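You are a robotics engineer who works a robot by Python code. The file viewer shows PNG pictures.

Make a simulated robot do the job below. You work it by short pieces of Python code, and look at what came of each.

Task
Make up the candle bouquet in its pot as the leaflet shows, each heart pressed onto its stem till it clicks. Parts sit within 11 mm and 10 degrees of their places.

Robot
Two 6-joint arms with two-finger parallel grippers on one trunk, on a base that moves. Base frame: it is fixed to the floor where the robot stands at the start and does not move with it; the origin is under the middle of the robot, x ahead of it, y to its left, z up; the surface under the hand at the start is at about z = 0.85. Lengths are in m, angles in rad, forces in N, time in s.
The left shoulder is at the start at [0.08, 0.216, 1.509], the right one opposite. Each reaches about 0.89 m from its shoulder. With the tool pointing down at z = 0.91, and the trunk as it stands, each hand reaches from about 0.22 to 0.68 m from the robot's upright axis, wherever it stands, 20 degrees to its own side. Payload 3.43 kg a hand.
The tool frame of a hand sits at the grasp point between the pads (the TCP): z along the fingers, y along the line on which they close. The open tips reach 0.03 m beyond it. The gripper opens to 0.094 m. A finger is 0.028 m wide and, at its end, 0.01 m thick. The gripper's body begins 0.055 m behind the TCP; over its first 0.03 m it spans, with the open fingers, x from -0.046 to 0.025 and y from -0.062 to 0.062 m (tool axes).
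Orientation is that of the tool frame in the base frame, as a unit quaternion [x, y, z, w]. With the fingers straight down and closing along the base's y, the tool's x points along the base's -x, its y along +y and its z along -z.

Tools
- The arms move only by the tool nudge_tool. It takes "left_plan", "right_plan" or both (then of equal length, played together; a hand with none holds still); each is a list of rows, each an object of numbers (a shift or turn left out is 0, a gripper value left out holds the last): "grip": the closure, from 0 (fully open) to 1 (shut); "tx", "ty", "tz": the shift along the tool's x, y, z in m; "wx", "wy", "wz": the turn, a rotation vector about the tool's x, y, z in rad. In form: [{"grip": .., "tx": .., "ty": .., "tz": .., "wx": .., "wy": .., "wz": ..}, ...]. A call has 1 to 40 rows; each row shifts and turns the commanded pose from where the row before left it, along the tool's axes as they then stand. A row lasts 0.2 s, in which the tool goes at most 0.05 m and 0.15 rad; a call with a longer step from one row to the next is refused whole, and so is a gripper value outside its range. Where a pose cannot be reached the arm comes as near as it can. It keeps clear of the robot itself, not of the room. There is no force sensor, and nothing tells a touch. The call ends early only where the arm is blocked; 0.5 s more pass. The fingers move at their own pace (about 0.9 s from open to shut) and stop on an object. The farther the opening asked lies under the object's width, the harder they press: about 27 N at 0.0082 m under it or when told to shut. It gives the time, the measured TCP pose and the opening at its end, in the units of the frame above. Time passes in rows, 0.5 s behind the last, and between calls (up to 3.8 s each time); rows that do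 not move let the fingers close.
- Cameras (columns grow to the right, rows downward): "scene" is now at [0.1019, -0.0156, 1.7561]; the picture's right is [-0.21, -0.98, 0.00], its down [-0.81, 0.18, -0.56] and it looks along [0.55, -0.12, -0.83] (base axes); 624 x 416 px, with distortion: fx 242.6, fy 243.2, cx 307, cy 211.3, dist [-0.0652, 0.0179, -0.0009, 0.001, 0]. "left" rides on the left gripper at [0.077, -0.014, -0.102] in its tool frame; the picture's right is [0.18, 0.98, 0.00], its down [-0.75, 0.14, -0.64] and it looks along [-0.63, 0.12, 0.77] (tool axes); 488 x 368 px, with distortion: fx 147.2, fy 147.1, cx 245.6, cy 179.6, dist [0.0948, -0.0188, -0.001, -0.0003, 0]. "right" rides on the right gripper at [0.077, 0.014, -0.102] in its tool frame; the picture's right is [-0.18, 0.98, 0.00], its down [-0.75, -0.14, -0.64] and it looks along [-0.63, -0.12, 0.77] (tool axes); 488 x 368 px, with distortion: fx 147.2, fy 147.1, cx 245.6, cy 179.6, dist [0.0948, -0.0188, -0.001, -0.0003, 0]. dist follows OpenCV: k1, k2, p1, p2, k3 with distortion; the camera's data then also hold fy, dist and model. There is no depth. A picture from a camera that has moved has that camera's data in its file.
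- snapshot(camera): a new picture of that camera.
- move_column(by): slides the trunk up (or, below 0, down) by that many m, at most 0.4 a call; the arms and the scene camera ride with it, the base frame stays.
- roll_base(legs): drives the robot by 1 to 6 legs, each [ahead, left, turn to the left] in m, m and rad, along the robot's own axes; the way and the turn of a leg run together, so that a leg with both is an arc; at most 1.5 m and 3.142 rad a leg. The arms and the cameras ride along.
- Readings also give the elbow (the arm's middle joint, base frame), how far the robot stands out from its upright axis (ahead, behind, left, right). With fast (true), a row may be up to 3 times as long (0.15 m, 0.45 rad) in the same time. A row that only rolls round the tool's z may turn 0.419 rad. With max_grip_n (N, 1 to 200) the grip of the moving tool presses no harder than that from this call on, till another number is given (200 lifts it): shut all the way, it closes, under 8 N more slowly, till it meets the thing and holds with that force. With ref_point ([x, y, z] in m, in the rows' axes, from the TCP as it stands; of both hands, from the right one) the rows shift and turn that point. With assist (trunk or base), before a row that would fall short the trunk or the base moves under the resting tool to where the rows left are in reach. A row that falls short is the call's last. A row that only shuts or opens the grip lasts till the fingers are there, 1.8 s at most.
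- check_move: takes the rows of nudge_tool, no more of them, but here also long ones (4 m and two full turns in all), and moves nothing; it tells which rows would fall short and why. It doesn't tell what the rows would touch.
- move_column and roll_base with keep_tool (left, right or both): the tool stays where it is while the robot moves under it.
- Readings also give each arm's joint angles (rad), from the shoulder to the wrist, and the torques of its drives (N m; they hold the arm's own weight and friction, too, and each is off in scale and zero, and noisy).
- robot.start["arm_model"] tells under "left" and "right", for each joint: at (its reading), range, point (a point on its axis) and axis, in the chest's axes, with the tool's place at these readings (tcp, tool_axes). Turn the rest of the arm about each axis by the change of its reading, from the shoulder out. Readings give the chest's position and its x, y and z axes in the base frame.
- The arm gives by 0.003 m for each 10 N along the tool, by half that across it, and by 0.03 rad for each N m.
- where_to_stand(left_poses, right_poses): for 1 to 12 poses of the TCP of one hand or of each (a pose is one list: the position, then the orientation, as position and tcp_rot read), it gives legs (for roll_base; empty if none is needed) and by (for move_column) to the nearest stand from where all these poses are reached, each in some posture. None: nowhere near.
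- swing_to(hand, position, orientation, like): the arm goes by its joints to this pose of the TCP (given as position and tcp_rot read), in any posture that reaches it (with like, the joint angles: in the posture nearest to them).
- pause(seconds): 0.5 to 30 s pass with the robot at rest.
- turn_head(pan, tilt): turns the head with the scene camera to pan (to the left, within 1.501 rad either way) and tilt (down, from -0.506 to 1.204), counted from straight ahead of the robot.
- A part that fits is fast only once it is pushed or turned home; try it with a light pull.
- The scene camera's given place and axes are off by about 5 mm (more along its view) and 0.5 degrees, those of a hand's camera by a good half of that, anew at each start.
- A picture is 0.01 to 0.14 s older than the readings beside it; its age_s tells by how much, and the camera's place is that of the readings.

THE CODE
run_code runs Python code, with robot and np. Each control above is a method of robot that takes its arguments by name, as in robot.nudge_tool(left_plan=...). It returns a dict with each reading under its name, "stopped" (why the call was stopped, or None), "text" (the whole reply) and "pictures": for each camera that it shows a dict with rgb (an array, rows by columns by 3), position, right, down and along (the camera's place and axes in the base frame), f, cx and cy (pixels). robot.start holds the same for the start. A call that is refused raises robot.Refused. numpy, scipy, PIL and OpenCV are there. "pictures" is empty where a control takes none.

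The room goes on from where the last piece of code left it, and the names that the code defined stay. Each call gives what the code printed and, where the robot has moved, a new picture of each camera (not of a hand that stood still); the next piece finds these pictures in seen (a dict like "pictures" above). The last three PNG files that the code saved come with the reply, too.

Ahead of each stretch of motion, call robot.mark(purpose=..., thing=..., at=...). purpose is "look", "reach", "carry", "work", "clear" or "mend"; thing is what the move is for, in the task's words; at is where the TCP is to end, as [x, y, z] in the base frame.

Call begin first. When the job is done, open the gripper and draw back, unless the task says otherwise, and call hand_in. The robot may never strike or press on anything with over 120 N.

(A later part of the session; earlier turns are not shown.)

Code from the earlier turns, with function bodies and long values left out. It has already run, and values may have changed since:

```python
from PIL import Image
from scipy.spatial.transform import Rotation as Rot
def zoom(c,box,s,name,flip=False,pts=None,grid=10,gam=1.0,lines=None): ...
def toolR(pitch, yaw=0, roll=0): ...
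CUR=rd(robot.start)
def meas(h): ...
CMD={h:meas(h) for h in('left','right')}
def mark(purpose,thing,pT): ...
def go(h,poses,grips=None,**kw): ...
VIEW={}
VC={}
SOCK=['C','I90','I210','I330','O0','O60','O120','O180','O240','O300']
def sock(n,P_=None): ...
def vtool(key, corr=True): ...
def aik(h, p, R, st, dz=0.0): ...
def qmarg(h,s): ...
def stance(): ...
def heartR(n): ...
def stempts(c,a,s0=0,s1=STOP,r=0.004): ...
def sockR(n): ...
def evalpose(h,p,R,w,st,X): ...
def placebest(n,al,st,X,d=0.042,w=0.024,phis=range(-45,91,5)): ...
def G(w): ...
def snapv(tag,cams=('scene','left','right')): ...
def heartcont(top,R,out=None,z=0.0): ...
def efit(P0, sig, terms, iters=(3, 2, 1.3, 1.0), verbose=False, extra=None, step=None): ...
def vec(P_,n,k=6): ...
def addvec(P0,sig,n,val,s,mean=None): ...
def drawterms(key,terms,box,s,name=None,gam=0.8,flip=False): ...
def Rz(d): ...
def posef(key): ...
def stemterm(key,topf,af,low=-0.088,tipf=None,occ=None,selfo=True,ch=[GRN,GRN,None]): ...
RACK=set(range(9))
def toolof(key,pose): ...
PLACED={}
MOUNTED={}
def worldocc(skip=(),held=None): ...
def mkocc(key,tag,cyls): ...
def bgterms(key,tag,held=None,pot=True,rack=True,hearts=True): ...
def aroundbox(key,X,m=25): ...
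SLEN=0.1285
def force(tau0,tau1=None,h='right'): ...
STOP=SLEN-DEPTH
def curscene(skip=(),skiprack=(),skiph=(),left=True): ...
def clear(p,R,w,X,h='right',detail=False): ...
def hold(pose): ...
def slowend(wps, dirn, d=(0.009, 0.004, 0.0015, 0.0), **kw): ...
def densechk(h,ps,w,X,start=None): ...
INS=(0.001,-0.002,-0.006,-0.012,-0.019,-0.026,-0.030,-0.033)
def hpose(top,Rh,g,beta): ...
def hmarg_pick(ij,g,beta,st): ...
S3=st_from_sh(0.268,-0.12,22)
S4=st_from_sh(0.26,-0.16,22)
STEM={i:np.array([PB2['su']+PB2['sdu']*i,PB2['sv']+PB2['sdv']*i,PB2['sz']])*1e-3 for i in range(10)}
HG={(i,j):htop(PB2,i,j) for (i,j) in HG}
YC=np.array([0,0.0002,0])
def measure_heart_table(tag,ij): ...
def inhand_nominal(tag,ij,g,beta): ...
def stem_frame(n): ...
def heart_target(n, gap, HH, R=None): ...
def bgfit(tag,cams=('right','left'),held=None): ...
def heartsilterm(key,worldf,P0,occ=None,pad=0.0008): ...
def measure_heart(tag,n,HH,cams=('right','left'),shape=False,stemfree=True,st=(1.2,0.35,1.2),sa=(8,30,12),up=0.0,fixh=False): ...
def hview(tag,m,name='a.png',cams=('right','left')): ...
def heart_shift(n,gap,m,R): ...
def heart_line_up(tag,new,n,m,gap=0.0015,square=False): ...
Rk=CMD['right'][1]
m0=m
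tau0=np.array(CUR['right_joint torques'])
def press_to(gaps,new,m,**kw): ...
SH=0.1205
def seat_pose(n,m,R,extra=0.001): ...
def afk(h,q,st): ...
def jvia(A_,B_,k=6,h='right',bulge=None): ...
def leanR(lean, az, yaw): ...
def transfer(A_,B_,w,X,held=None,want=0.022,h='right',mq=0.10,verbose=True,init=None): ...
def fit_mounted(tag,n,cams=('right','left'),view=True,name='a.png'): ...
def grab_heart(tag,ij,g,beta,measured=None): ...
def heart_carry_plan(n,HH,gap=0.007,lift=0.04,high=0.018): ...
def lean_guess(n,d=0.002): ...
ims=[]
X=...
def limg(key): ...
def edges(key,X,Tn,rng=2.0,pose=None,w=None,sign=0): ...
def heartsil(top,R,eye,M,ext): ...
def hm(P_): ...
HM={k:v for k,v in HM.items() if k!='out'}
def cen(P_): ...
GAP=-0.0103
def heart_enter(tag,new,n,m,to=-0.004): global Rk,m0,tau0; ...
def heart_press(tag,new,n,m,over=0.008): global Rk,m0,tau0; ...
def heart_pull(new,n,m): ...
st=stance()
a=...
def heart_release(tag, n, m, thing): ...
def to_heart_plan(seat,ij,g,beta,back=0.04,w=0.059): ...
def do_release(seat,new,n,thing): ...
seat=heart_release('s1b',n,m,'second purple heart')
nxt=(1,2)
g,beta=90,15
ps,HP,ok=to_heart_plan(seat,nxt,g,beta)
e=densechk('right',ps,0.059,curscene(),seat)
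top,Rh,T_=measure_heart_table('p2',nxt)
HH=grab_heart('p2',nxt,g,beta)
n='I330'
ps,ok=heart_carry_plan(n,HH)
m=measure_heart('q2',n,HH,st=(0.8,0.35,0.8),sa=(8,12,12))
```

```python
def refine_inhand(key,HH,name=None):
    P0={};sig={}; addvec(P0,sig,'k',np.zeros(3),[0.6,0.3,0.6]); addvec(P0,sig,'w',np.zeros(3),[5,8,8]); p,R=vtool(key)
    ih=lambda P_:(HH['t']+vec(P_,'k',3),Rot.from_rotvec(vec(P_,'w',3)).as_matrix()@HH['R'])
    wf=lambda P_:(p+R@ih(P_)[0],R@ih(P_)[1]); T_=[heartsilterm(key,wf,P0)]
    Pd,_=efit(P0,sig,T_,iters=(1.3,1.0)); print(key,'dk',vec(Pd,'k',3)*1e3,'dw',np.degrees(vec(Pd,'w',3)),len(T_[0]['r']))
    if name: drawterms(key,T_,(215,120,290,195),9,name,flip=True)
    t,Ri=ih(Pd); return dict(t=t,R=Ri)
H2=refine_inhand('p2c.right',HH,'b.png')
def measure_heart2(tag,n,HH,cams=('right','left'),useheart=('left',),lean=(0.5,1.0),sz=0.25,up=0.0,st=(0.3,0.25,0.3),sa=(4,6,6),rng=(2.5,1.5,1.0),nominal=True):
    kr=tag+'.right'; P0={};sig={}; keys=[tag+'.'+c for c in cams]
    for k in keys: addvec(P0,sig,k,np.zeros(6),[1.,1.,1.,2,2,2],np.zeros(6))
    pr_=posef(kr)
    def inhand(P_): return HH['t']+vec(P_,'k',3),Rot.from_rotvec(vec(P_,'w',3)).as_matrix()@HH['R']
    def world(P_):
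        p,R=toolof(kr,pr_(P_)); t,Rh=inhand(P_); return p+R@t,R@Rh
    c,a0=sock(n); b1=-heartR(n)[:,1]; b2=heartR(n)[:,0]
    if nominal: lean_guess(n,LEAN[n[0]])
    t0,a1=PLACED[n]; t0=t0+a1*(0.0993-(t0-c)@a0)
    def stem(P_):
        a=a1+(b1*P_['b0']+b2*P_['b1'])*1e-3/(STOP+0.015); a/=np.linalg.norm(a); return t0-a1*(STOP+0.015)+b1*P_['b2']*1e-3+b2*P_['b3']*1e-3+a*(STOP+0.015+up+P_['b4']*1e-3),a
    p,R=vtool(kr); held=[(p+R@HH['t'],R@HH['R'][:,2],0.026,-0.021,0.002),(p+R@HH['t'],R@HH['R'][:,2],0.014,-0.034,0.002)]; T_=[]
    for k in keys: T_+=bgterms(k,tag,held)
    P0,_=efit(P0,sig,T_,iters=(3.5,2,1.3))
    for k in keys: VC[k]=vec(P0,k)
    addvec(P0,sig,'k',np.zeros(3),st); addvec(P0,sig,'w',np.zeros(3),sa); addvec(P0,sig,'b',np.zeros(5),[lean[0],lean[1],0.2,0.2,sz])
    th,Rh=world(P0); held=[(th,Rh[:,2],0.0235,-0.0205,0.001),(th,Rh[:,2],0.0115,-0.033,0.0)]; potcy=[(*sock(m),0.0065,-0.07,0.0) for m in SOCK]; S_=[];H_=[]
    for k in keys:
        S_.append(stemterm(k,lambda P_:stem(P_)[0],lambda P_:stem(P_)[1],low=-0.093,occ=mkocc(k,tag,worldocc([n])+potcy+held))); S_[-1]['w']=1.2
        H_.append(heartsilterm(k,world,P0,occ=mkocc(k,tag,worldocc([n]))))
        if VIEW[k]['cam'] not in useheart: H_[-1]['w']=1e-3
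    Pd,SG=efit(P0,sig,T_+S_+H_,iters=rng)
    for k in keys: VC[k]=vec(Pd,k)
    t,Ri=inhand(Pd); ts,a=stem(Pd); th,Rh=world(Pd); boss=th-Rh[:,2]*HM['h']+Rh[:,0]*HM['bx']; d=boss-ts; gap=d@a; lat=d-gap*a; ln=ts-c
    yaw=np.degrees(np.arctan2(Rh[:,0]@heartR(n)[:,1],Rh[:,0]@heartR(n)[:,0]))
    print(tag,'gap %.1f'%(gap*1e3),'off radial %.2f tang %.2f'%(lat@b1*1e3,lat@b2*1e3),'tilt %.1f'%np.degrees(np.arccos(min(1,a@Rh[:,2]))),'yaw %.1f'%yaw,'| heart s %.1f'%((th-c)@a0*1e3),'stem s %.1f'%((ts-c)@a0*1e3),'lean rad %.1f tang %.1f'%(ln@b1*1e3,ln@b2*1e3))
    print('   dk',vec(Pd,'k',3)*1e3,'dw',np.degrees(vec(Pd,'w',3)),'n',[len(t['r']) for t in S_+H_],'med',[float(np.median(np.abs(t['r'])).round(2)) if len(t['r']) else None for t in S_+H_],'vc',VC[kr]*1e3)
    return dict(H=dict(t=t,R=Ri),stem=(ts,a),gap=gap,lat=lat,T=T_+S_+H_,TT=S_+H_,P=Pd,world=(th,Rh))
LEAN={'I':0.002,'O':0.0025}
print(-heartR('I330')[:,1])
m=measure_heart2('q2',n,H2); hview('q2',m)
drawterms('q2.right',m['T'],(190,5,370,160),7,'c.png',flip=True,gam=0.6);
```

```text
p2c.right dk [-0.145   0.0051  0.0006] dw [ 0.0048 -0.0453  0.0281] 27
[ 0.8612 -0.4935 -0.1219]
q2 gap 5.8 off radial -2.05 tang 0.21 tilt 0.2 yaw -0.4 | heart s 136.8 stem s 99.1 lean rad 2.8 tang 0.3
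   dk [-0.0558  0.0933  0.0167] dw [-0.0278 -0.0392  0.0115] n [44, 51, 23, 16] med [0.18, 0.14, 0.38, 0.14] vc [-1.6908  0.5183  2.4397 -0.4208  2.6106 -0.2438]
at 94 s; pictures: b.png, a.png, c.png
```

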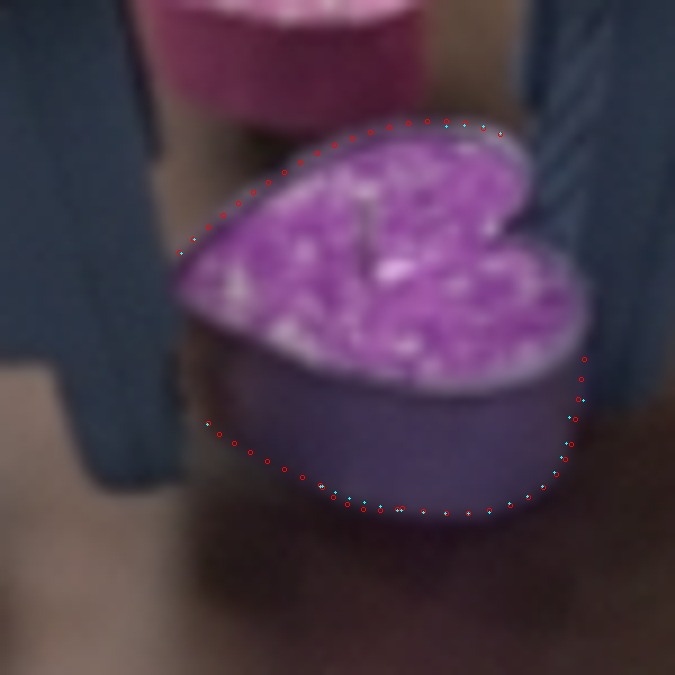

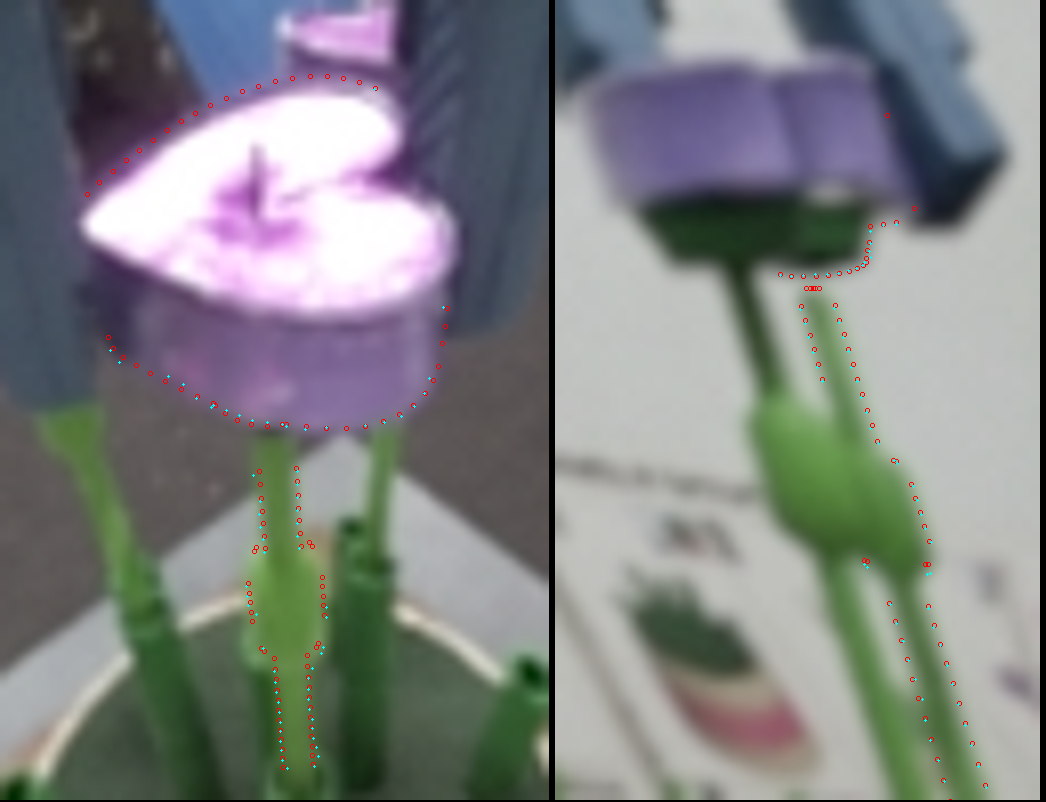

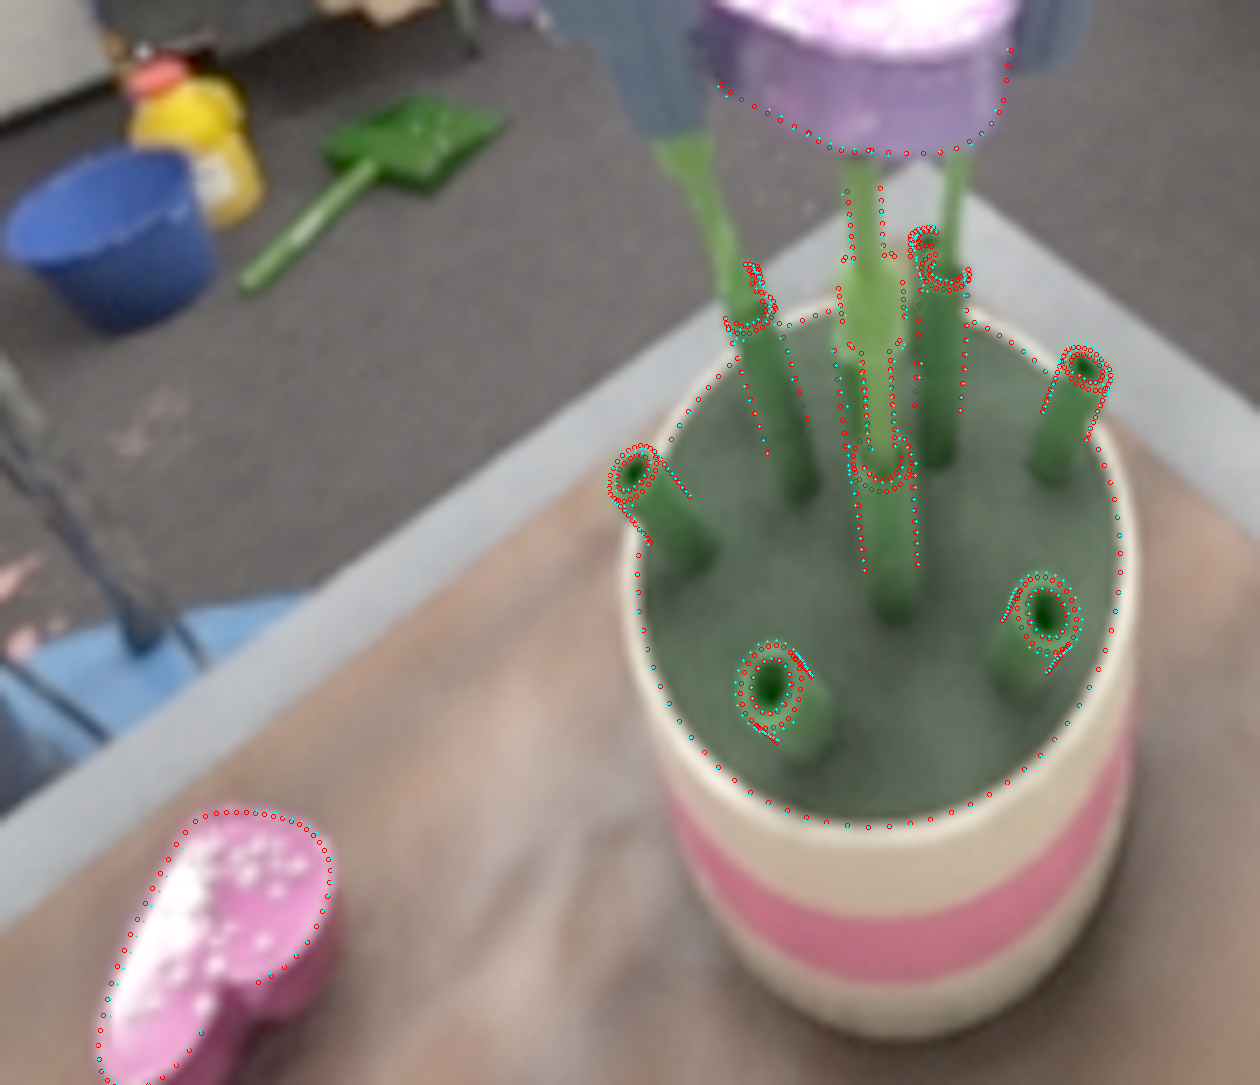

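```python
def heart_line_up(tag,new,n,m,gap=0.002,**kw):
    PLACED[n]=m['stem']; CMD['right']=vtool(tag+'.right'); R=CMD['right'][1]
    go('right',[heart_shift(n,g_,m,R) for g_ in((m['gap']+gap)/2,gap)]); snapv(new,('right','left'))
    return measure_heart2(new,n,m['H'],**kw)
mark('work','third purple heart',heart_shift(n,GAP,m,CMD['right'][1])[0])
m=heart_line_up('q2','r2',n,m); hview('r2',m)
```

```text
right meas [0.6451 0.2542 1.1412] err mm [ 2.0069 -2.5004 -1.245 ] rot err deg [-0.0291 -0.0988 -0.169 ] w 0.0418 q [-0.396, 0.941, 0.0, 0.763, 0.401, -1.789, -1.742] chest z 1.5078
r2 gap 2.0 off radial 0.48 tang 0.37 tilt 0.1 yaw -0.6 | heart s 132.8 stem s 99.0 lean rad 3.0 tang 0.3
   dk [-0.0747  0.0907 -0.0134] dw [-0.0316 -0.038   0.0172] n [40, 55, 24, 16] med [0.23, 0.15, 0.35, 0.15] vc [-1.2046  1.3802  1.6486 -0.9639  2.6342  0.1774]
at 95 s; pictures: scene, right, a.png
```

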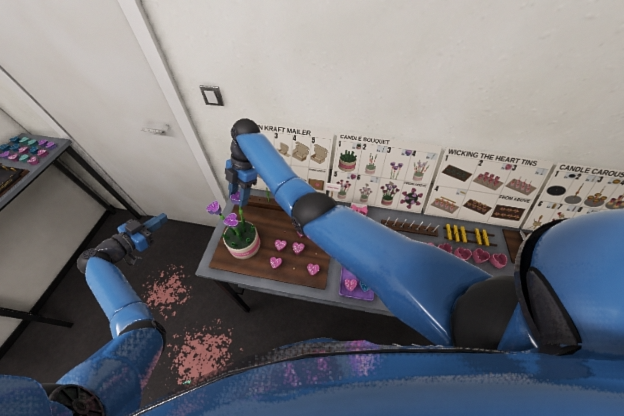

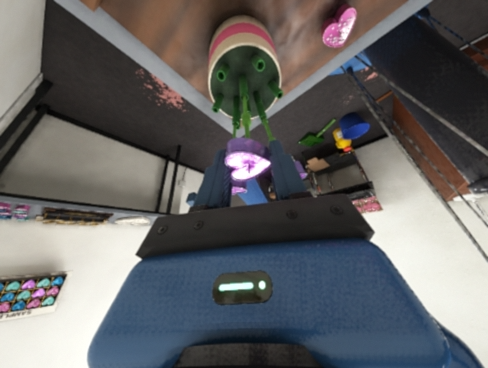

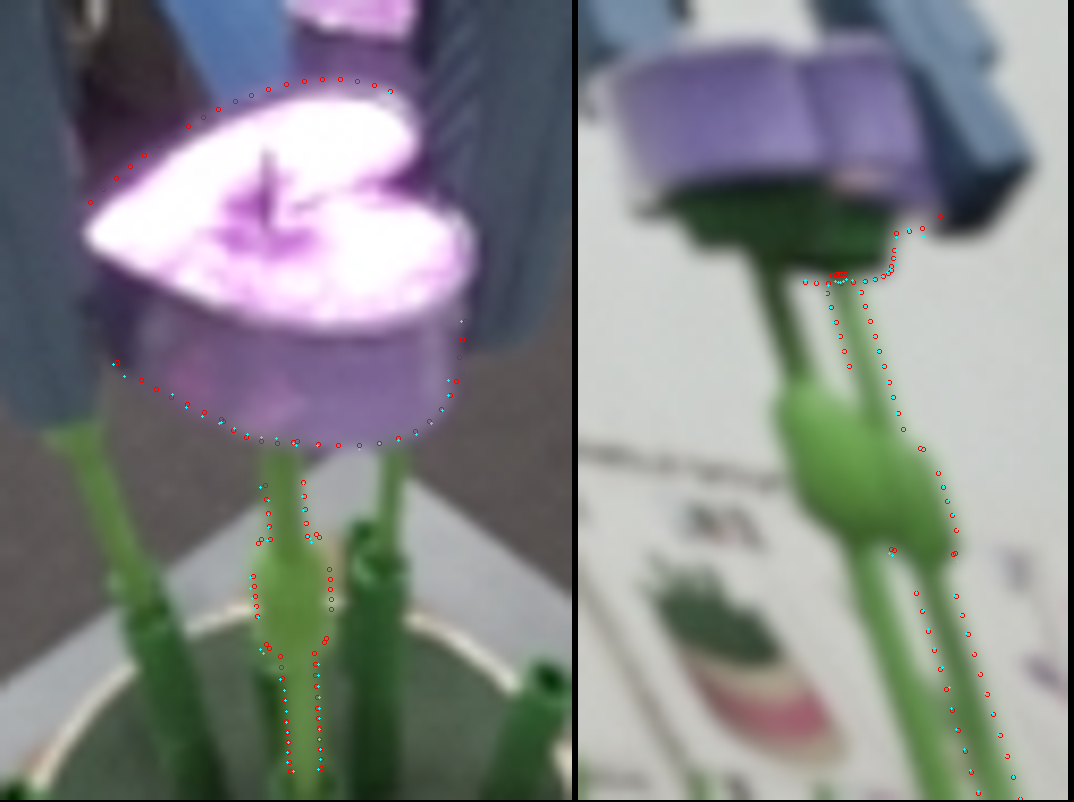

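```python
def heart_enter(tag,new,n,m,to=-0.0045,**kw):
    global m0,Rk,tau0
    PLACED[n]=m['stem']; CMD['right']=vtool(tag+'.right'); Rk=CMD['right'][1]; m0=m; tau0=np.array(CUR['right_joint torques'])
    gs=[g_ for g_ in(0.005,0.002) if g_<m['gap']-0.001]+[min(0.0,m['gap']),-0.002,to]
    go('right',[heart_shift(n,g_,m,Rk) for g_ in gs]); F=force(tau0); print('axial %.1f'%(F@m['stem'][1]))
    snapv(new,('right','left')); return measure_heart2(new,n,m['H'],lean=(1,1.2),nominal=False,**kw)
def heart_press(tag,new,n,m,over=0.008,**kw):
    global m0,Rk,tau0
    PLACED[n]=m['stem']; CMD['right']=vtool(tag+'.right'); Rk=CMD['right'][1]; m0=m
    go('right',[heart_shift(n,g_,m,Rk) for g_ in(-0.008,GAP-0.001,GAP-over*0.6,GAP-over)]); F=force(tau0); print('F',F,'axial %.1f'%(F@m['stem'][1]))
    snapv(new,('right','left')); return measure_heart2(new,n,m['H'],lean=(1.2,1.2),nominal=False,**kw)
def heart_pull(new,n,m,**kw):
    go('right',[heart_shift(n,GAP+g_,m0,Rk) for g_ in(-0.003,0.002,0.0055)])
    snapv(new,('right','left')); return measure_heart2(new,n,m['H'],lean=(1.2,1.2),nominal=False,sz=3.0,up=0.002,rng=(3.2,2,1.3,1.0),**kw)
m=heart_enter('r2','e2',n,m)
if m['gap']<-0.0028:
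    m=heart_press('e2','s2a',n,m)
    if m['gap']<GAP+0.0012:
        m=heart_pull('s2b',n,m); hview('s2b',m)
```

```text
right meas [0.6441 0.2547 1.1364] err mm [ 1.4978 -2.473   0.5556] rot err deg [ 0.0475 -0.1858  0.0146] w 0.0418 q [-0.398, 0.934, 0.0, 0.761, 0.4, -1.778, -1.744] chest z 1.5078
axial -0.6
e2 gap -3.1 off radial -1.99 tang 0.53 tilt 0.9 yaw -0.5 | heart s 128.0 stem s 99.1 lean rad 4.3 tang -0.4
   dk [ 0.0666 -0.0544  0.0372] dw [ 0.0247 -0.0032 -0.0186] n [43, 48, 26, 17] med [0.18, 0.09, 0.36, 0.14] vc [-1.2047  1.373   2.6162 -1.8443  0.5804 -1.0141]
right meas [0.645  0.2552 1.1291] err mm [ 3.5901 -1.8443  6.8348] rot err deg [ 0.4684 -0.2912  0.3477] w 0.0418 q [-0.396, 0.942, 0.0, 0.717, 0.398, -1.744, -1.77] chest z 1.5083
F [ -0.0137   0.4494 -18.098 ] axial -17.9
s2a gap -11.0 off radial -0.93 tang 0.54 tilt 1.3 yaw -0.0 | heart s 120.1 stem s 99.1 lean rad 5.5 tang -0.7
   dk [-0.0458  0.0188 -0.0506] dw [-0.001  -0.0117 -0.0033] n [39, 42, 25, 18] med [0.36, 0.12, 0.33, 0.12] vc [-0.6537  1.1295  1.1149 -0.744   1.1565 -0.126 ]
right meas [0.6445 0.2539 1.1355] err mm [ 1.2805 -2.0819 -0.0966] rot err deg [ 0.0872 -0.2509  0.158 ] w 0.0418 q [-0.396, 0.934, 0.0, 0.757, 0.398, -1.775, -1.754] chest z 1.5078
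s2b gap -9.0 off radial -0.78 tang 0.49 tilt 1.1 yaw -0.1 | heart s 126.0 stem s 103.1 lean rad 5.0 tang -0.6
   dk [0.023  0.0326 0.0697] dw [ 0.0006 -0.0058 -0.0045] n [40, 45, 22, 18] med [0.28, 0.11, 0.31, 0.12] vc [-0.8633  0.131   2.7138 -0.6898  1.2994 -0.593 ]
at 98 s; pictures: scene, right, a.png
```

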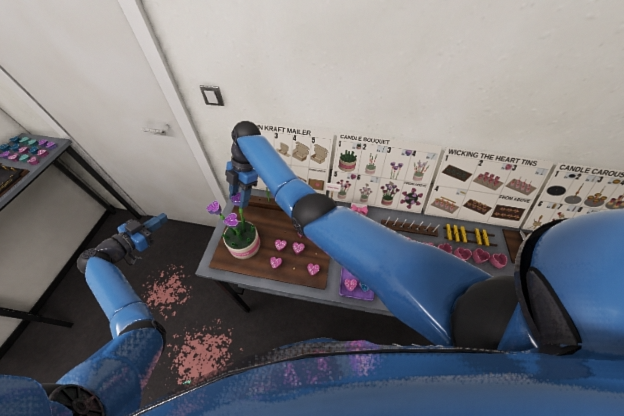

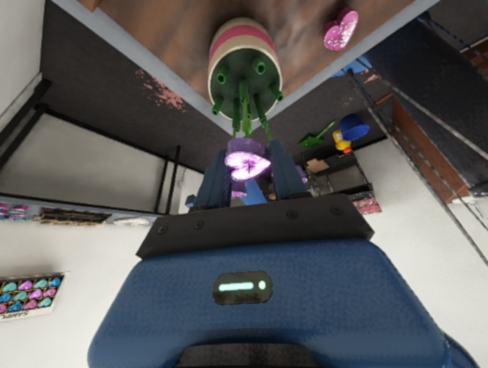

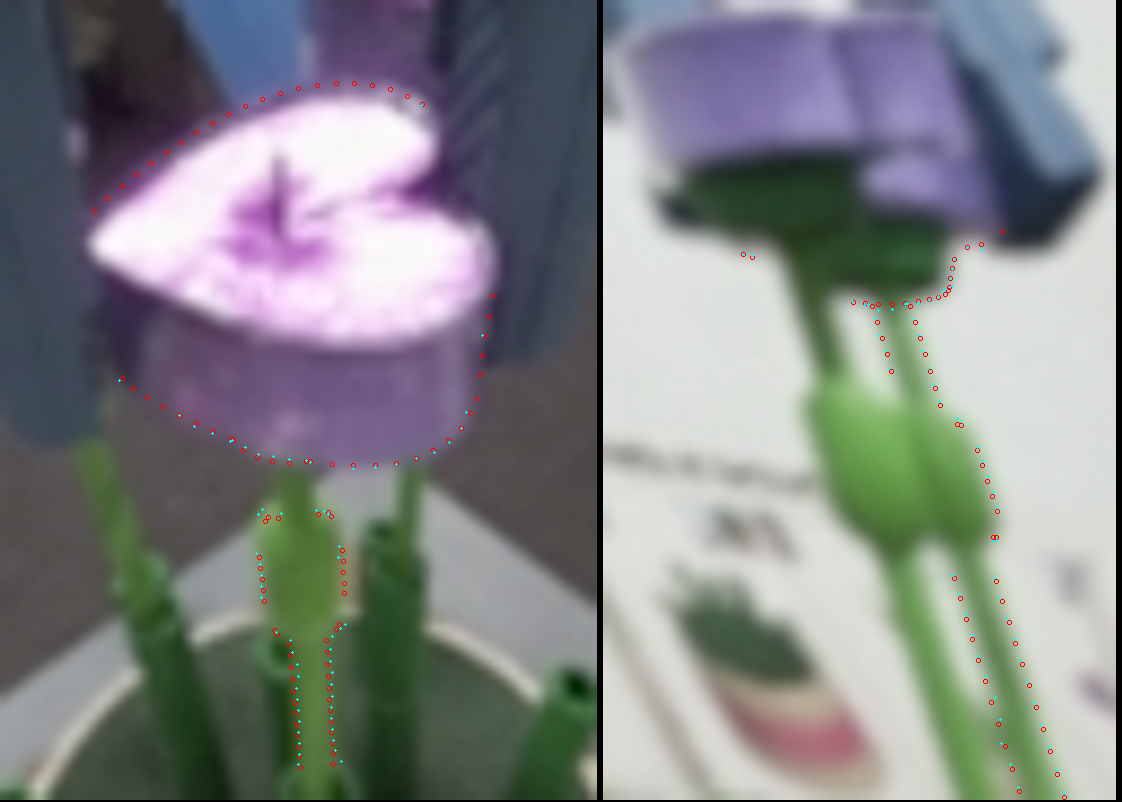

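```python
import inspect, time
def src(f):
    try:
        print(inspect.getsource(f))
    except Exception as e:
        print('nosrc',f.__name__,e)
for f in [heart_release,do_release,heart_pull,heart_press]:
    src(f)
```

```text
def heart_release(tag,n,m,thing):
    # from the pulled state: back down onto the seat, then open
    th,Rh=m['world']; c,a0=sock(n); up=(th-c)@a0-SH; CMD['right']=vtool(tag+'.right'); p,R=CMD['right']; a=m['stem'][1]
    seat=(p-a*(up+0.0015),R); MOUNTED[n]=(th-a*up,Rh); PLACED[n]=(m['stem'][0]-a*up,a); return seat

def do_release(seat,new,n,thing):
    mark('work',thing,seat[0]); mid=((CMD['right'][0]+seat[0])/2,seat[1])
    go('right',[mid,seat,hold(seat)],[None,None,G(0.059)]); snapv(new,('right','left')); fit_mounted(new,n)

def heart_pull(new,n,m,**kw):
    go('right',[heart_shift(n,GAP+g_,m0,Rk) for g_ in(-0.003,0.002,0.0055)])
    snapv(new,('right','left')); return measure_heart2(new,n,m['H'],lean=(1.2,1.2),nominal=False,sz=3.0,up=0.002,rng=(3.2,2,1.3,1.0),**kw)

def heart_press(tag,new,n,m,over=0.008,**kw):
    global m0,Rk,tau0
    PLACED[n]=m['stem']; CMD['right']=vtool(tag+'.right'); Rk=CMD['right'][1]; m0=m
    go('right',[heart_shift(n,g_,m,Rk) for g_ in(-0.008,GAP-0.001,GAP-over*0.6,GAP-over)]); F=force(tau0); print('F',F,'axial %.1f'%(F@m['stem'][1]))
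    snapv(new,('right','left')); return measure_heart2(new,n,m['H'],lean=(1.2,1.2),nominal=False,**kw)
at 98 s; pictures: none, as the robot has not moved
```

```python
print(n, thing, [k for k in VIEW if k.startswith('s2') or k.startswith('r2') or k.startswith('q2')])
th,Rh=m['world']; ts,a=m['stem']
X=np.r_[heartcont(th,Rh)[0],[ts-a*0.10]]
ims=[]
for cam in('right','left'):
    b=aroundbox('s2b.'+cam,X,8)
    s=700/(b[3]-b[1])
    for t in('s2a','s2b'):
        im=zoom(VIEW[t+'.'+cam]['rgb'],b,s,'tmp.png',flip=True,gam=0.8,grid=10); ims.append(np.pad(np.array(im),((0,705-im.height),(0,6),(0,0))))
Image.fromarray(np.hstack(ims[:2])).save('a.png'); Image.fromarray(np.hstack(ims[2:])).save('b.png')
import os; os.remove('tmp.png')
```

```text
Traceback (most recent call last):
  File "code101", line 1, in <module>
    print(n, thing, [k for k in VIEW if k.startswith('s2') or k.startswith('r2') or k.startswith('q2')])
             ^^^^^
NameError: name 'thing' is not defined
at 98 s; pictures: none, as the robot has not moved
```

```python
print(n, [k for k in VIEW if k[1]=='2'])
th,Rh=m['world']; ts,a=m['stem']
X=np.r_[heartcont(th,Rh)[0],[ts-a*0.10]]
ims=[]
for cam in('right','left'):
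    b=aroundbox('s2b.'+cam,X,8)
    s=700/(b[3]-b[1])
    for t in('s2a','s2b'):
        im=zoom(VIEW[t+'.'+cam]['rgb'],b,s,'a.png',flip=True,gam=0.8,grid=10); ims.append(np.pad(np.array(im),((0,705-im.height),(0,6),(0,0))))
Image.fromarray(np.hstack(ims[:2])).save('a.png'); Image.fromarray(np.hstack(ims[2:])).save('b.png')
```

```text
I330 ['g2.right', 'g2c.right', 'h2.right', 'h2.left', 'i2.right', 'i2.left', 'k2.right', 'k2.left', 't2.right', 't2.left', 's2.scene', 's2.left', 's2.right', 'p2.right', 'p2.left', 'p2c.right', 'q2.right', 'q2.left', 'r2.right', 'r2.left', 'e2.right', 'e2.left', 's2a.right', 's2a.left', 's2b.right', 's2b.left']
at 98 s; pictures: a.png, b.png
```

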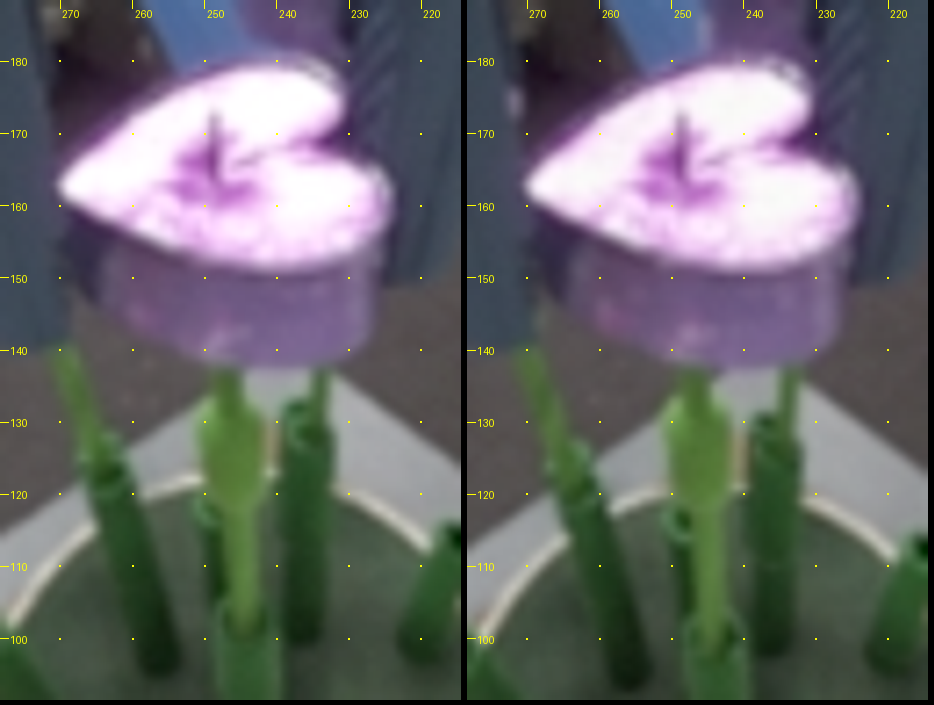

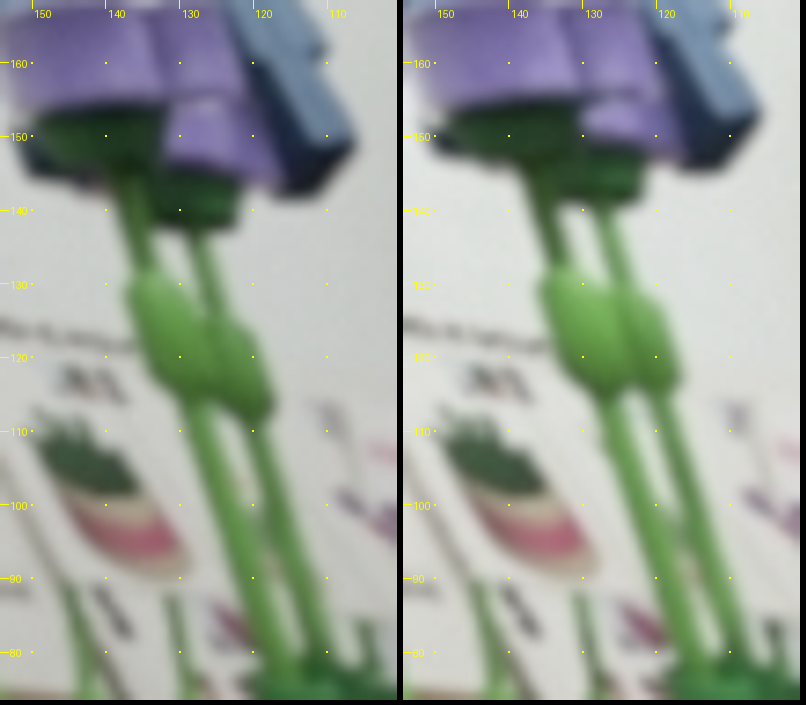

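```python
m['stem']=(m['world'][0]-m['stem'][1]*(SH-STOP),m['stem'][1])
seat=heart_release('s2b',n,m,'third purple heart'); do_release(seat,'u2',n,'third purple heart')
print(stance(),S3,S4, RACK, INS, LEAN, SLEN, YC)
for k in range(10): print(k,STEM[k])
```

```text
right meas [0.6447 0.2547 1.1275] err mm [ 2.7413 -2.0608 -1.0389] rot err deg [-0.4821  0.2034 -0.0511] w 0.059 q [-0.398, 0.941, 0.0, 0.723, 0.393, -1.754, -1.761] chest z 1.5084
u2 I330 top s 118.8 lean [ 2.8913  0.39   -0.2842] yaw -0.2 +-1.1 tilt 0.9 [35, 47, 44, 28]
(np.float64(0.11478550900096338), np.float64(-0.07413546333159154), np.float64(23.034346448483305)) (np.float64(0.11343098363601309), np.float64(0.050082154208692775), 22) (np.float64(0.10543098363601308), np.float64(0.010082154208692767), 22) {3, 4, 5, 6, 7, 8} (0.001, -0.002, -0.006, -0.012, -0.019, -0.026, -0.03, -0.033) {'I': 0.002, 'O': 0.0025} 0.1285 [0.     0.0002 0.    ]
0 [0.8015 0.3632 0.9902]
1 [0.8017 0.3187 0.9902]
2 [0.8018 0.2743 0.9902]
3 [0.802  0.2298 0.9902]
4 [0.8021 0.1854 0.9902]
5 [0.8023 0.1409 0.9902]
6 [0.8024 0.0964 0.9902]
7 [0.8026 0.052  0.9902]
8 [0.8027 0.0075 0.9902]
9 [ 0.8029 -0.037   0.9902]
at 99 s; pictures: scene, right, a.png
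```

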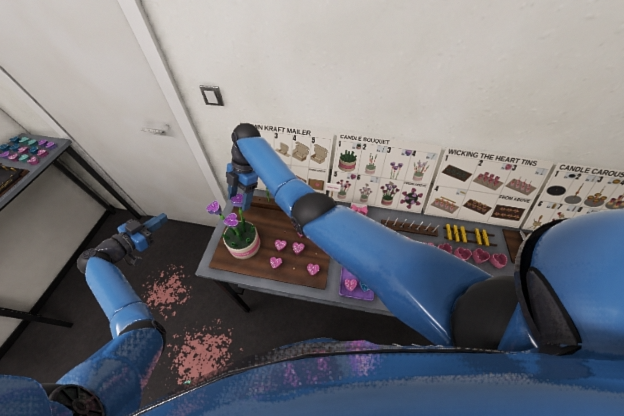

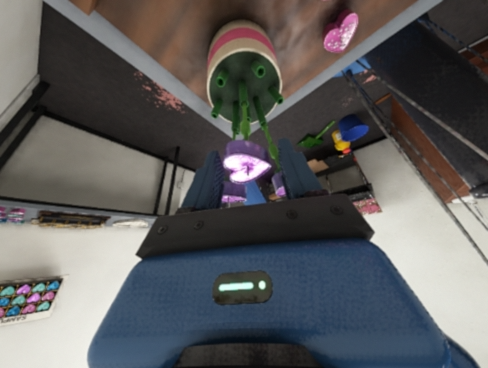

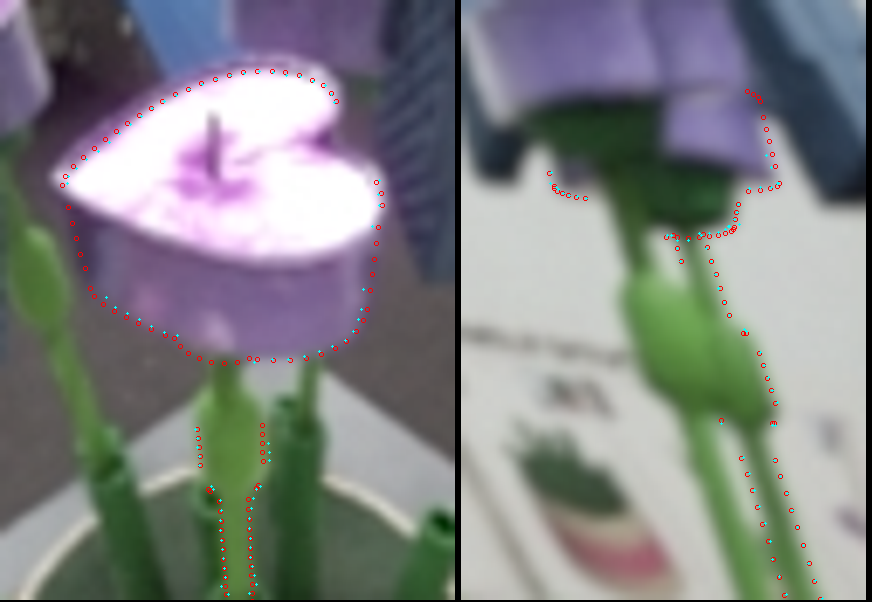

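```python
print({k:v for k,v in CUR.items() if 'torq' not in k and 'text' not in k})
for k in ['p0.right','u0.right','u1.right','s2b.right','u2.right','u2.left','s2b.left']:
    if k in VC: print(k,VC[k]*1e3)
OUT=['O0','O60','O120','O180','O240','O300']
def Xwith(others):
    X=[curscene(left=False)]
    for m_ in others:
        c,a=sock(m_); X.append(stempts(c,a,0,STOP,0.003)); X.append(stempts(c+a*(STOP-0.053),a,0,0.02,0.0057)[::3])
    return np.concatenate(X)
t0=time.time()
for n_ in OUT:
    X=Xwith([])
    for d,al in[(0.043,30),(0.043,20),(0.043,40),(0.015,10),(0.015,20),(0.015,30)]:
        print(n_,d,al,placebest(n_,al,S3,X,d=d,w=0.024,phis=range(-60,121,5)))
print(time.time()-t0)
```

```text
{'stopped': None, 'time_s': 99.2, 'left_position': [0.6998, 0.2467, 1.0736], 'left_tcp_rot': [0.327, 0.738, -0.195, 0.557], 'left_grip_width': 0.0001, 'left_joint angles': [0.651, 0.387, 0.0, 1.14, 1.264, -1.367, -1.63], 'left_elbow': [0.3002, 0.1959, 1.1876], 'right_position': [0.692, -0.0416, 1.1275], 'right_tcp_rot': [0.869, -0.453, -0.178, -0.09], 'right_grip_width': 0.059, 'right_joint angles': [-0.398, 0.941, 0.0, 0.723, 0.393, -1.754, -1.761], 'right_elbow': [0.441, -0.2198, 1.3235], 'trunk travel left (down, up)': [-0.84, 0.0], 'robot x, y, heading': [0.072, -0.1121, -0.034], 'stands out': [0.723, 0.41, 0.571, 0.381], 'chest position': [0.0727, -0.1157, 1.5084], 'chest axes': [[0.9994, -0.0343, -0.0005], [0.0343, 0.9994, -0.0001], [0.0005, 0.0001, 1.0]], 'head pan, tilt': [-0.215, 0.976], "right joints allow a turn about the tool's z of": [4.712, -1.222], "left joints allow a turn about the tool's z of": [1.222, -4.538]}
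p0.right [-1.1825  0.5433  1.0006  1.6599  2.9046  0.7876]
u0.right [-0.5018 -0.7317 -1.8076  0.3688  2.6439  2.4887]
u1.right [-0.452   0.9691  1.5125 -1.1723 -2.8211  3.4664]
s2b.right [-0.8633  0.131   2.7138 -0.6898  1.2994 -0.593 ]
u2.right [-0.8901  1.1842  3.1195 -1.662   3.5189 -0.9713]
u2.left [ 0.0682  1.033   1.3792  0.9167  0.5284 -0.7262]
s2b.left [ 0.5039  0.7933  1.3104  0.1958  0.3213 -0.684 ]
O0 0.043 30 (-0.25, 120, 0.07, -5)
O0 0.043 20 (-0.55, 120, 0.1, -10)
O0 0.043 40 (0.01, 115, 0.11, 0)
O0 0.015 10 (0.47, 40, 0.16, 8)
O0 0.015 20 (0.32, 120, 0.16, 6)
O0 0.015 30 (0.48, 120, 0.12, 9)
O60 0.043 30 (-0.75, 40, 0.4, -13)
O60 0.043 20 (-0.63, 45, 0.32, -11)
O60 0.043 40 (-0.74, 120, 0.09, -13)
O60 0.015 10 (0.46, 50, 0.11, 10)
O60 0.015 20 (0.25, 115, 0.06, 6)
O60 0.015 30 (0.36, 115, 0.18, 6)
O120 0.043 30 (1.05, -10, 0.26, 19)
O120 0.043 20 (0.84, -10, 0.21, 16)
O120 0.043 40 (1.06, -10, 0.32, 19)
O120 0.015 10 (0.51, 50, 0.13, 9)
O120 0.015 20 (0.68, 0, 0.17, 13)
O120 0.015 30 (0.81, -10, 0.21, 15)
O180 0.043 30 (1.27, -5, 0.35, 23)
O180 0.043 20 (1.21, 0, 0.31, 22)
O180 0.043 40 (1.31, -10, 0.35, 24)
O180 0.015 10 (0.82, 40, 0.2, 15)
O180 0.015 20 (1.1, 10, 0.28, 20)
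O180 0.015 30 (1.13, 0, 0.31, 20)
O240 0.043 30 (1.35, 80, 0.52, 24)
O240 0.043 20 (0.73, 85, 0.53, 13)
O240 0.043 40 (1.33, 80, 0.56, 24)
O240 0.015 10 (1.0, 85, 0.29, 18)
O240 0.015 20 (0.98, 85, 0.44, 18)
O240 0.015 30 (0.88, 85, 0.45, 16)
O300 0.043 30 (1.42, 95, 0.37, 26)
O300 0.043 20 (1.23, 85, 0.32, 22)
O300 0.043 40 (1.45, 100, 0.41, 26)
O300 0.015 10 (0.63, 40, 0.16, 15)
O300 0.015 20 (1.06, 75, 0.27, 19)
O300 0.015 30 (1.22, 95, 0.3, 23)
8.427558422088623
at 99 s; pictures: none, as the robot has not moved
```

```python
def sg2(d,al,phi,roll=0,zg=0.016):
    R=toolR(al,phi,roll); return np.array([0,0,-d])-R[:,2]*zg,R
XT=np.array([[u,v,0.862] for u in np.arange(0.47,0.85,0.02) for v in np.arange(-0.1,0.42,0.02)])
def pb2(n,d,al,roll,st,X,phis=range(-180,180,5),w=0.022):
    out=[]; Rs=sockR(n); c_,a=sock(n)
    for phi in phis:
        pg,Rg=sg2(d,al,phi,roll); P2=[(c_+a*(STOP+s)+Rs@pg,Rs@Rg) for s in(-0.003,0.037)]
        m=min(qmarg('right',aik('right',*p,st)) for p in P2)
        if m<0.05: continue
        c=min(evalpose('right',*p,w,st,X)[1] for p in P2+[(c_+a*(STOP+0.017)+Rs@pg,Rs@Rg)])
        out.append((round(float(min(m/0.2,c/0.018)),2),phi,round(float(m),2),round(c*1e3)))
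    return max(out) if out else None
X=np.r_[Xwith([]),XT]
for n_ in('O0','O60'):
    for d in(0.043,0.015):
        for roll_ in(0,180):
            print(n_,d,roll_,[(al,r_) for al in(0,10,20,30,40,50,60,70,80,90) for r_ in [pb2(n_,d,al,roll_,S3,X)] if r_ and r_[0]>0.2])
```

```text
O0 0.043 0 [(0, (0.37, 40, 0.07, 7)), (50, (0.42, 110, 0.17, 8)), (60, (0.44, 105, 0.23, 8)), (70, (0.56, 105, 0.12, 10)), (80, (0.63, 100, 0.13, 11)), (90, (0.65, 90, 0.27, 12))]
O0 0.043 180 [(0, (0.37, -140, 0.07, 7)), (30, (0.33, 120, 0.07, 6)), (40, (0.4, 115, 0.11, 7)), (50, (0.43, 110, 0.17, 8)), (60, (0.44, 105, 0.23, 8)), (70, (0.56, 105, 0.12, 10)), (80, (0.63, 100, 0.13, 11)), (90, (0.65, 90, 0.27, 12))]
O0 0.015 0 [(0, (0.6, 175, 0.12, 13)), (10, (0.47, 40, 0.15, 8)), (20, (0.37, 115, 0.19, 7)), (30, (0.38, 120, 0.12, 7)), (40, (0.38, 115, 0.18, 7)), (50, (0.42, 115, 0.11, 8)), (60, (0.41, 110, 0.17, 7)), (70, (0.4, 105, 0.22, 7)), (80, (0.42, 105, 0.08, 8)), (90, (0.35, 100, 0.09, 6))]
O0 0.015 180 [(0, (0.6, 175, 0.12, 13)), (10, (0.37, 115, 0.16, 7)), (20, (0.37, 115, 0.19, 7)), (30, (0.38, 120, 0.12, 7)), (40, (0.38, 115, 0.18, 7)), (50, (0.42, 115, 0.11, 8)), (60, (0.41, 110, 0.17, 7)), (70, (0.4, 105, 0.22, 7)), (80, (0.42, 105, 0.08, 8)), (90, (0.35, 100, 0.09, 6))]
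O60 0.043 0 []
O60 0.043 180 []
O60 0.015 0 [(10, (0.57, 50, 0.11, 10)), (20, (0.31, 115, 0.06, 6)), (30, (0.36, 115, 0.18, 6))]
O60 0.015 180 [(10, (0.27, 40, 0.1, 5)), (20, (0.25, 110, 0.12, 5))]
at 99 s; pictures: none, as the robot has not moved
```

```python
OBS=meas('left'); X=Xwith([])
def farbest(n_,st,d=0.015):
    o=[(r_,al) for al in(-5,0,5,10,15) for r_ in [pb2(n_,d,al,0,st,X,phis=range(10,80,5))] if r_]
    return max(o) if o else None
t0=time.time()
for hd in(22,32):
  for u in(0.113,0.15):
    for v in(0.05,0.10,0.15):
        st=(u,v,hd); print(st,'L %.2f'%qmarg('left',aik('left',*OBS,st)),farbest('O0',st),farbest('O60',st))
print(time.time()-t0)
```

```text
(0.113, 0.05, 22) L 0.75 ((0.69, 30, 0.14, 12), 5) ((0.55, 50, 0.11, 10), 10)
(0.113, 0.1, 22) L 0.83 ((0.34, 15, 0.08, 6), 15) ((0.48, 75, 0.1, 15), 0)
(0.113, 0.15, 22) L 0.78 None None
(0.15, 0.05, 22) L 0.67 ((0.43, 45, 0.09, 8), 10) ((0.63, 60, 0.13, 14), 5)
(0.15, 0.1, 22) L 0.75 ((0.07, 50, 0.05, 1), 15) ((0.25, 50, 0.06, 4), 15)
(0.15, 0.15, 22) L 0.71 None None
(0.113, 0.05, 32) L 0.82 ((0.34, 15, 0.07, 6), 15) ((0.52, 75, 0.1, 15), 0)
(0.113, 0.1, 32) L 0.89 None None
(0.113, 0.15, 32) L 0.88 None None
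(0.15, 0.05, 32) L 0.75 ((0.07, 50, 0.05, 1), 15) ((0.25, 50, 0.06, 4), 15)
(0.15, 0.1, 32) L 0.82 None None
(0.15, 0.15, 32) L 0.80 None None
3.9991753101348877
at 99 s; pictures: none, as the robot has not moved
```

```python
def farbest(n_,st,d=0.015):
    o=[(r_,al) for al in(0,4,8,12,16) for r_ in [pb2(n_,d,al,0,st,X,phis=range(-10,100,5))] if r_]
    return max(o) if o else None
for u in(0.06,0.085,0.113,0.14):
    for v in(-0.07,-0.03,0.01,0.03,0.05,0.07,0.10):
        st=(u,v,22); print(st,'L %.2f'%qmarg('left',aik('left',*OBS,st)),farbest('O0',st),farbest('O60',st))
```

```text
(0.06, -0.07, 22) L 0.47 None None
(0.06, -0.03, 22) L 0.73 None None
(0.06, 0.01, 22) L 0.80 ((0.29, 25, 0.07, 5), 16) None
(0.06, 0.03, 22) L 0.83 ((0.32, 40, 0.06, 7), 12) None
(0.06, 0.05, 22) L 0.85 ((0.43, 5, 0.12, 8), 12) None
(0.06, 0.07, 22) L 0.88 ((0.54, 35, 0.15, 10), 8) ((0.21, 80, 0.07, 4), 16)
(0.06, 0.1, 22) L 0.93 ((0.76, 25, 0.15, 14), 4) ((0.45, 45, 0.22, 8), 12)
(0.085, -0.07, 22) L 0.58 None None
(0.085, -0.03, 22) L 0.72 None None
(0.085, 0.01, 22) L 0.76 ((0.41, 20, 0.1, 7), 12) None
(0.085, 0.03, 22) L 0.78 ((0.49, 40, 0.1, 10), 8) None
(0.085, 0.05, 22) L 0.80 ((0.54, 35, 0.22, 10), 8) ((0.21, 80, 0.1, 4), 16)
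(0.085, 0.07, 22) L 0.83 ((0.76, 25, 0.17, 14), 4) ((0.45, 45, 0.17, 8), 12)
(0.085, 0.1, 22) L 0.88 ((0.52, 45, 0.1, 10), 8) ((0.73, 45, 0.17, 13), 8)
(0.113, -0.07, 22) L 0.64 None None
(0.113, -0.03, 22) L 0.66 ((0.31, 15, 0.12, 6), 16) None
(0.113, 0.01, 22) L 0.70 ((0.54, 35, 0.17, 10), 8) None
(0.113, 0.03, 22) L 0.72 ((0.72, 35, 0.14, 13), 4) ((0.21, 80, 0.12, 4), 16)
(0.113, 0.05, 22) L 0.75 ((0.7, 40, 0.14, 13), 4) ((0.45, 45, 0.18, 8), 12)
(0.113, 0.07, 22) L 0.78 ((0.51, 45, 0.1, 10), 8) ((0.73, 45, 0.18, 13), 8)
(0.113, 0.1, 22) L 0.83 ((0.36, 40, 0.07, 7), 12) ((0.5, -10, 0.1, 10), 4)
(0.14, -0.07, 22) L 0.58 ((0.28, 30, 0.06, 5), 16) None
(0.14, -0.03, 22) L 0.61 ((0.43, 5, 0.12, 8), 12) None
(0.14, 0.01, 22) L 0.64 ((0.76, 25, 0.18, 14), 4) ((0.21, 80, 0.13, 4), 16)
(0.14, 0.03, 22) L 0.67 ((0.63, 55, 0.13, 12), 0) ((0.45, 45, 0.17, 8), 12)
(0.14, 0.05, 22) L 0.69 ((0.45, 50, 0.09, 8), 8) ((0.73, 45, 0.18, 13), 8)
(0.14, 0.07, 22) L 0.72 ((0.4, 40, 0.08, 7), 12) ((0.64, 15, 0.13, 12), 4)
(0.14, 0.1, 22) L 0.77 ((0.29, 25, 0.06, 5), 16) ((0.27, 50, 0.05, 8), 12)
at 99 s; pictures: none, as the robot has not moved
```

```python
def evplace(n_,d,al,phi,st,X,w=0.018,det=False):
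    pg,Rg=sg2(d,al,phi); Rs=sockR(n_); c_,a=sock(n_); P2=[(c_+a*(STOP+s)+Rs@pg,Rs@Rg) for s in(-0.003,0.017,0.036)]
    m=[qmarg('right',aik('right',*p,st)) for p in P2]; c=[clear(*p,w,X,detail=True) for p in P2]
    if det: return np.round(m,2),np.round(np.min(c,0)*1e3)
    return min(m),np.min(c)
def evpick(i,d,al,st,X,w=0.026):
    o=[]
    for phi in range(-40,60,10):
        pg,Rg=sg2(d,al,phi); P2=[(STEM[i]+pg+[0,0,s],Rg) for s in(0,0.045)]
        m=min(qmarg('right',aik('right',*p,st)) for p in P2)
        if m>0: o.append((round(min(m/0.2,min(clear(*p,w,X) for p in P2)/0.018),2),phi,round(m,2)))
    return max(o) if o else None
for st in[(0.113,0.05,22),(0.113,0.06,22),(0.125,0.05,22)]:
  for n_ in('O0','O60'):
    for d in(0.015,0.006):
        o=[]
        for al in range(0,16,2):
            for phi in range(0,85,5):
                mm,c=evplace(n_,d,al,phi,st,X); o.append((round(min(mm/0.2,c/0.018),2),al,phi))
        b=max(o); print(st,n_,d,b,*evplace(n_,d,b[1],b[2],st,X,det=True),[evpick(i,d,b[1],st,curscene(skiprack=[i],left=False)) for i in(8,7,6)])
```

```text
(0.113, 0.05, 22) O0 0.015 (np.float64(0.72), 2, 45) [0.19 0.18 0.14] [15. 26. 14. 25. 14. 43. 72. 81. 51.] [(np.float64(-0.8), -30, np.float64(0.29)), (np.float64(0.49), 50, np.float64(0.32)), (np.float64(0.9), 50, np.float64(0.3))]
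(0.113, 0.05, 22) O0 0.006 (np.float64(0.7), 12, 20) [0.22 0.18 0.14] [18. 17. 14. 13. 16. 42. 71. 79. 46.] [(np.float64(-0.7), 50, np.float64(0.35)), (np.float64(0.46), -40, np.float64(0.34)), (np.float64(0.94), 0, np.float64(0.42))]
(0.113, 0.05, 22) O60 0.015 (np.float64(0.55), 10, 50) [0.11 0.12 0.13] [24. 27. 19. 21. 10. 33. 62. 69. 40.] [(np.float64(-0.66), -40, np.float64(0.33)), (np.float64(0.34), -40, np.float64(0.35)), (np.float64(0.78), 50, np.float64(0.42))]
(0.113, 0.05, 22) O60 0.006 (np.float64(0.89), 12, 50) [0.19 0.2  0.2 ] [23. 26. 18. 21. 16. 39. 69. 76. 45.] [(np.float64(-0.7), 50, np.float64(0.35)), (np.float64(0.46), -40, np.float64(0.34)), (np.float64(0.94), 0, np.float64(0.42))]
(0.113, 0.06, 22) O0 0.015 (np.float64(0.59), 6, 45) [0.2  0.16 0.12] [14. 25. 11. 23. 11. 40. 69. 76. 48.] [(np.float64(-0.74), -40, np.float64(0.3)), (np.float64(0.09), 50, np.float64(0.34)), (np.float64(0.86), 50, np.float64(0.38))]
(0.113, 0.06, 22) O0 0.006 (np.float64(0.62), 14, 20) [0.21 0.17 0.13] [17. 16. 12. 11. 15. 40. 70. 77. 42.] [(np.float64(-0.67), -40, np.float64(0.33)), (np.float64(0.62), -40, np.float64(0.35)), (np.float64(0.94), 0, np.float64(0.43))]
(0.113, 0.06, 22) O60 0.015 (np.float64(0.59), 10, 45) [0.18 0.19 0.2 ] [25. 26. 20. 20. 11. 34. 61. 69. 40.] [(np.float64(-0.66), -40, np.float64(0.33)), (np.float64(0.34), -40, np.float64(0.35)), (np.float64(0.78), 50, np.float64(0.41))]
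(0.113, 0.06, 22) O60 0.006 (np.float64(0.96), 10, 55) [0.19 0.2  0.2 ] [23. 27. 19. 24. 18. 42. 71. 78. 47.] [(np.float64(-0.69), 50, np.float64(0.32)), (np.float64(0.29), -40, np.float64(0.32)), (np.float64(0.94), 0, np.float64(0.39))]
(0.125, 0.05, 22) O0 0.015 (np.float64(0.57), 6, 45) [0.2  0.15 0.11] [14. 25. 11. 23. 11. 40. 69. 76. 48.] [(np.float64(-0.74), -40, np.float64(0.28)), (np.float64(0.09), 50, np.float64(0.32)), (np.float64(0.86), 50, np.float64(0.36))]
(0.125, 0.05, 22) O0 0.006 (np.float64(0.62), 14, 20) [0.21 0.16 0.13] [17. 16. 12. 11. 15. 40. 70. 77. 42.] [(np.float64(-0.67), -40, np.float64(0.31)), (np.float64(0.62), -40, np.float64(0.33)), (np.float64(0.94), 0, np.float64(0.42))]
(0.125, 0.05, 22) O60 0.015 (np.float64(0.59), 10, 45) [0.17 0.18 0.19] [25. 26. 20. 20. 11. 34. 61. 69. 40.] [(np.float64(-0.66), -40, np.float64(0.31)), (np.float64(0.34), -40, np.float64(0.33)), (np.float64(0.78), 50, np.float64(0.4))]
(0.125, 0.05, 22) O60 0.006 (np.float64(0.92), 10, 60) [0.18 0.19 0.19] [21. 28. 17. 25. 17. 41. 71. 78. 48.] [(np.float64(-0.69), 50, np.float64(0.31)), (np.float64(0.29), -40, np.float64(0.3)), (np.float64(0.94), 0, np.float64(0.37))]
at 99 s; pictures: none, as the robot has not moved
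```

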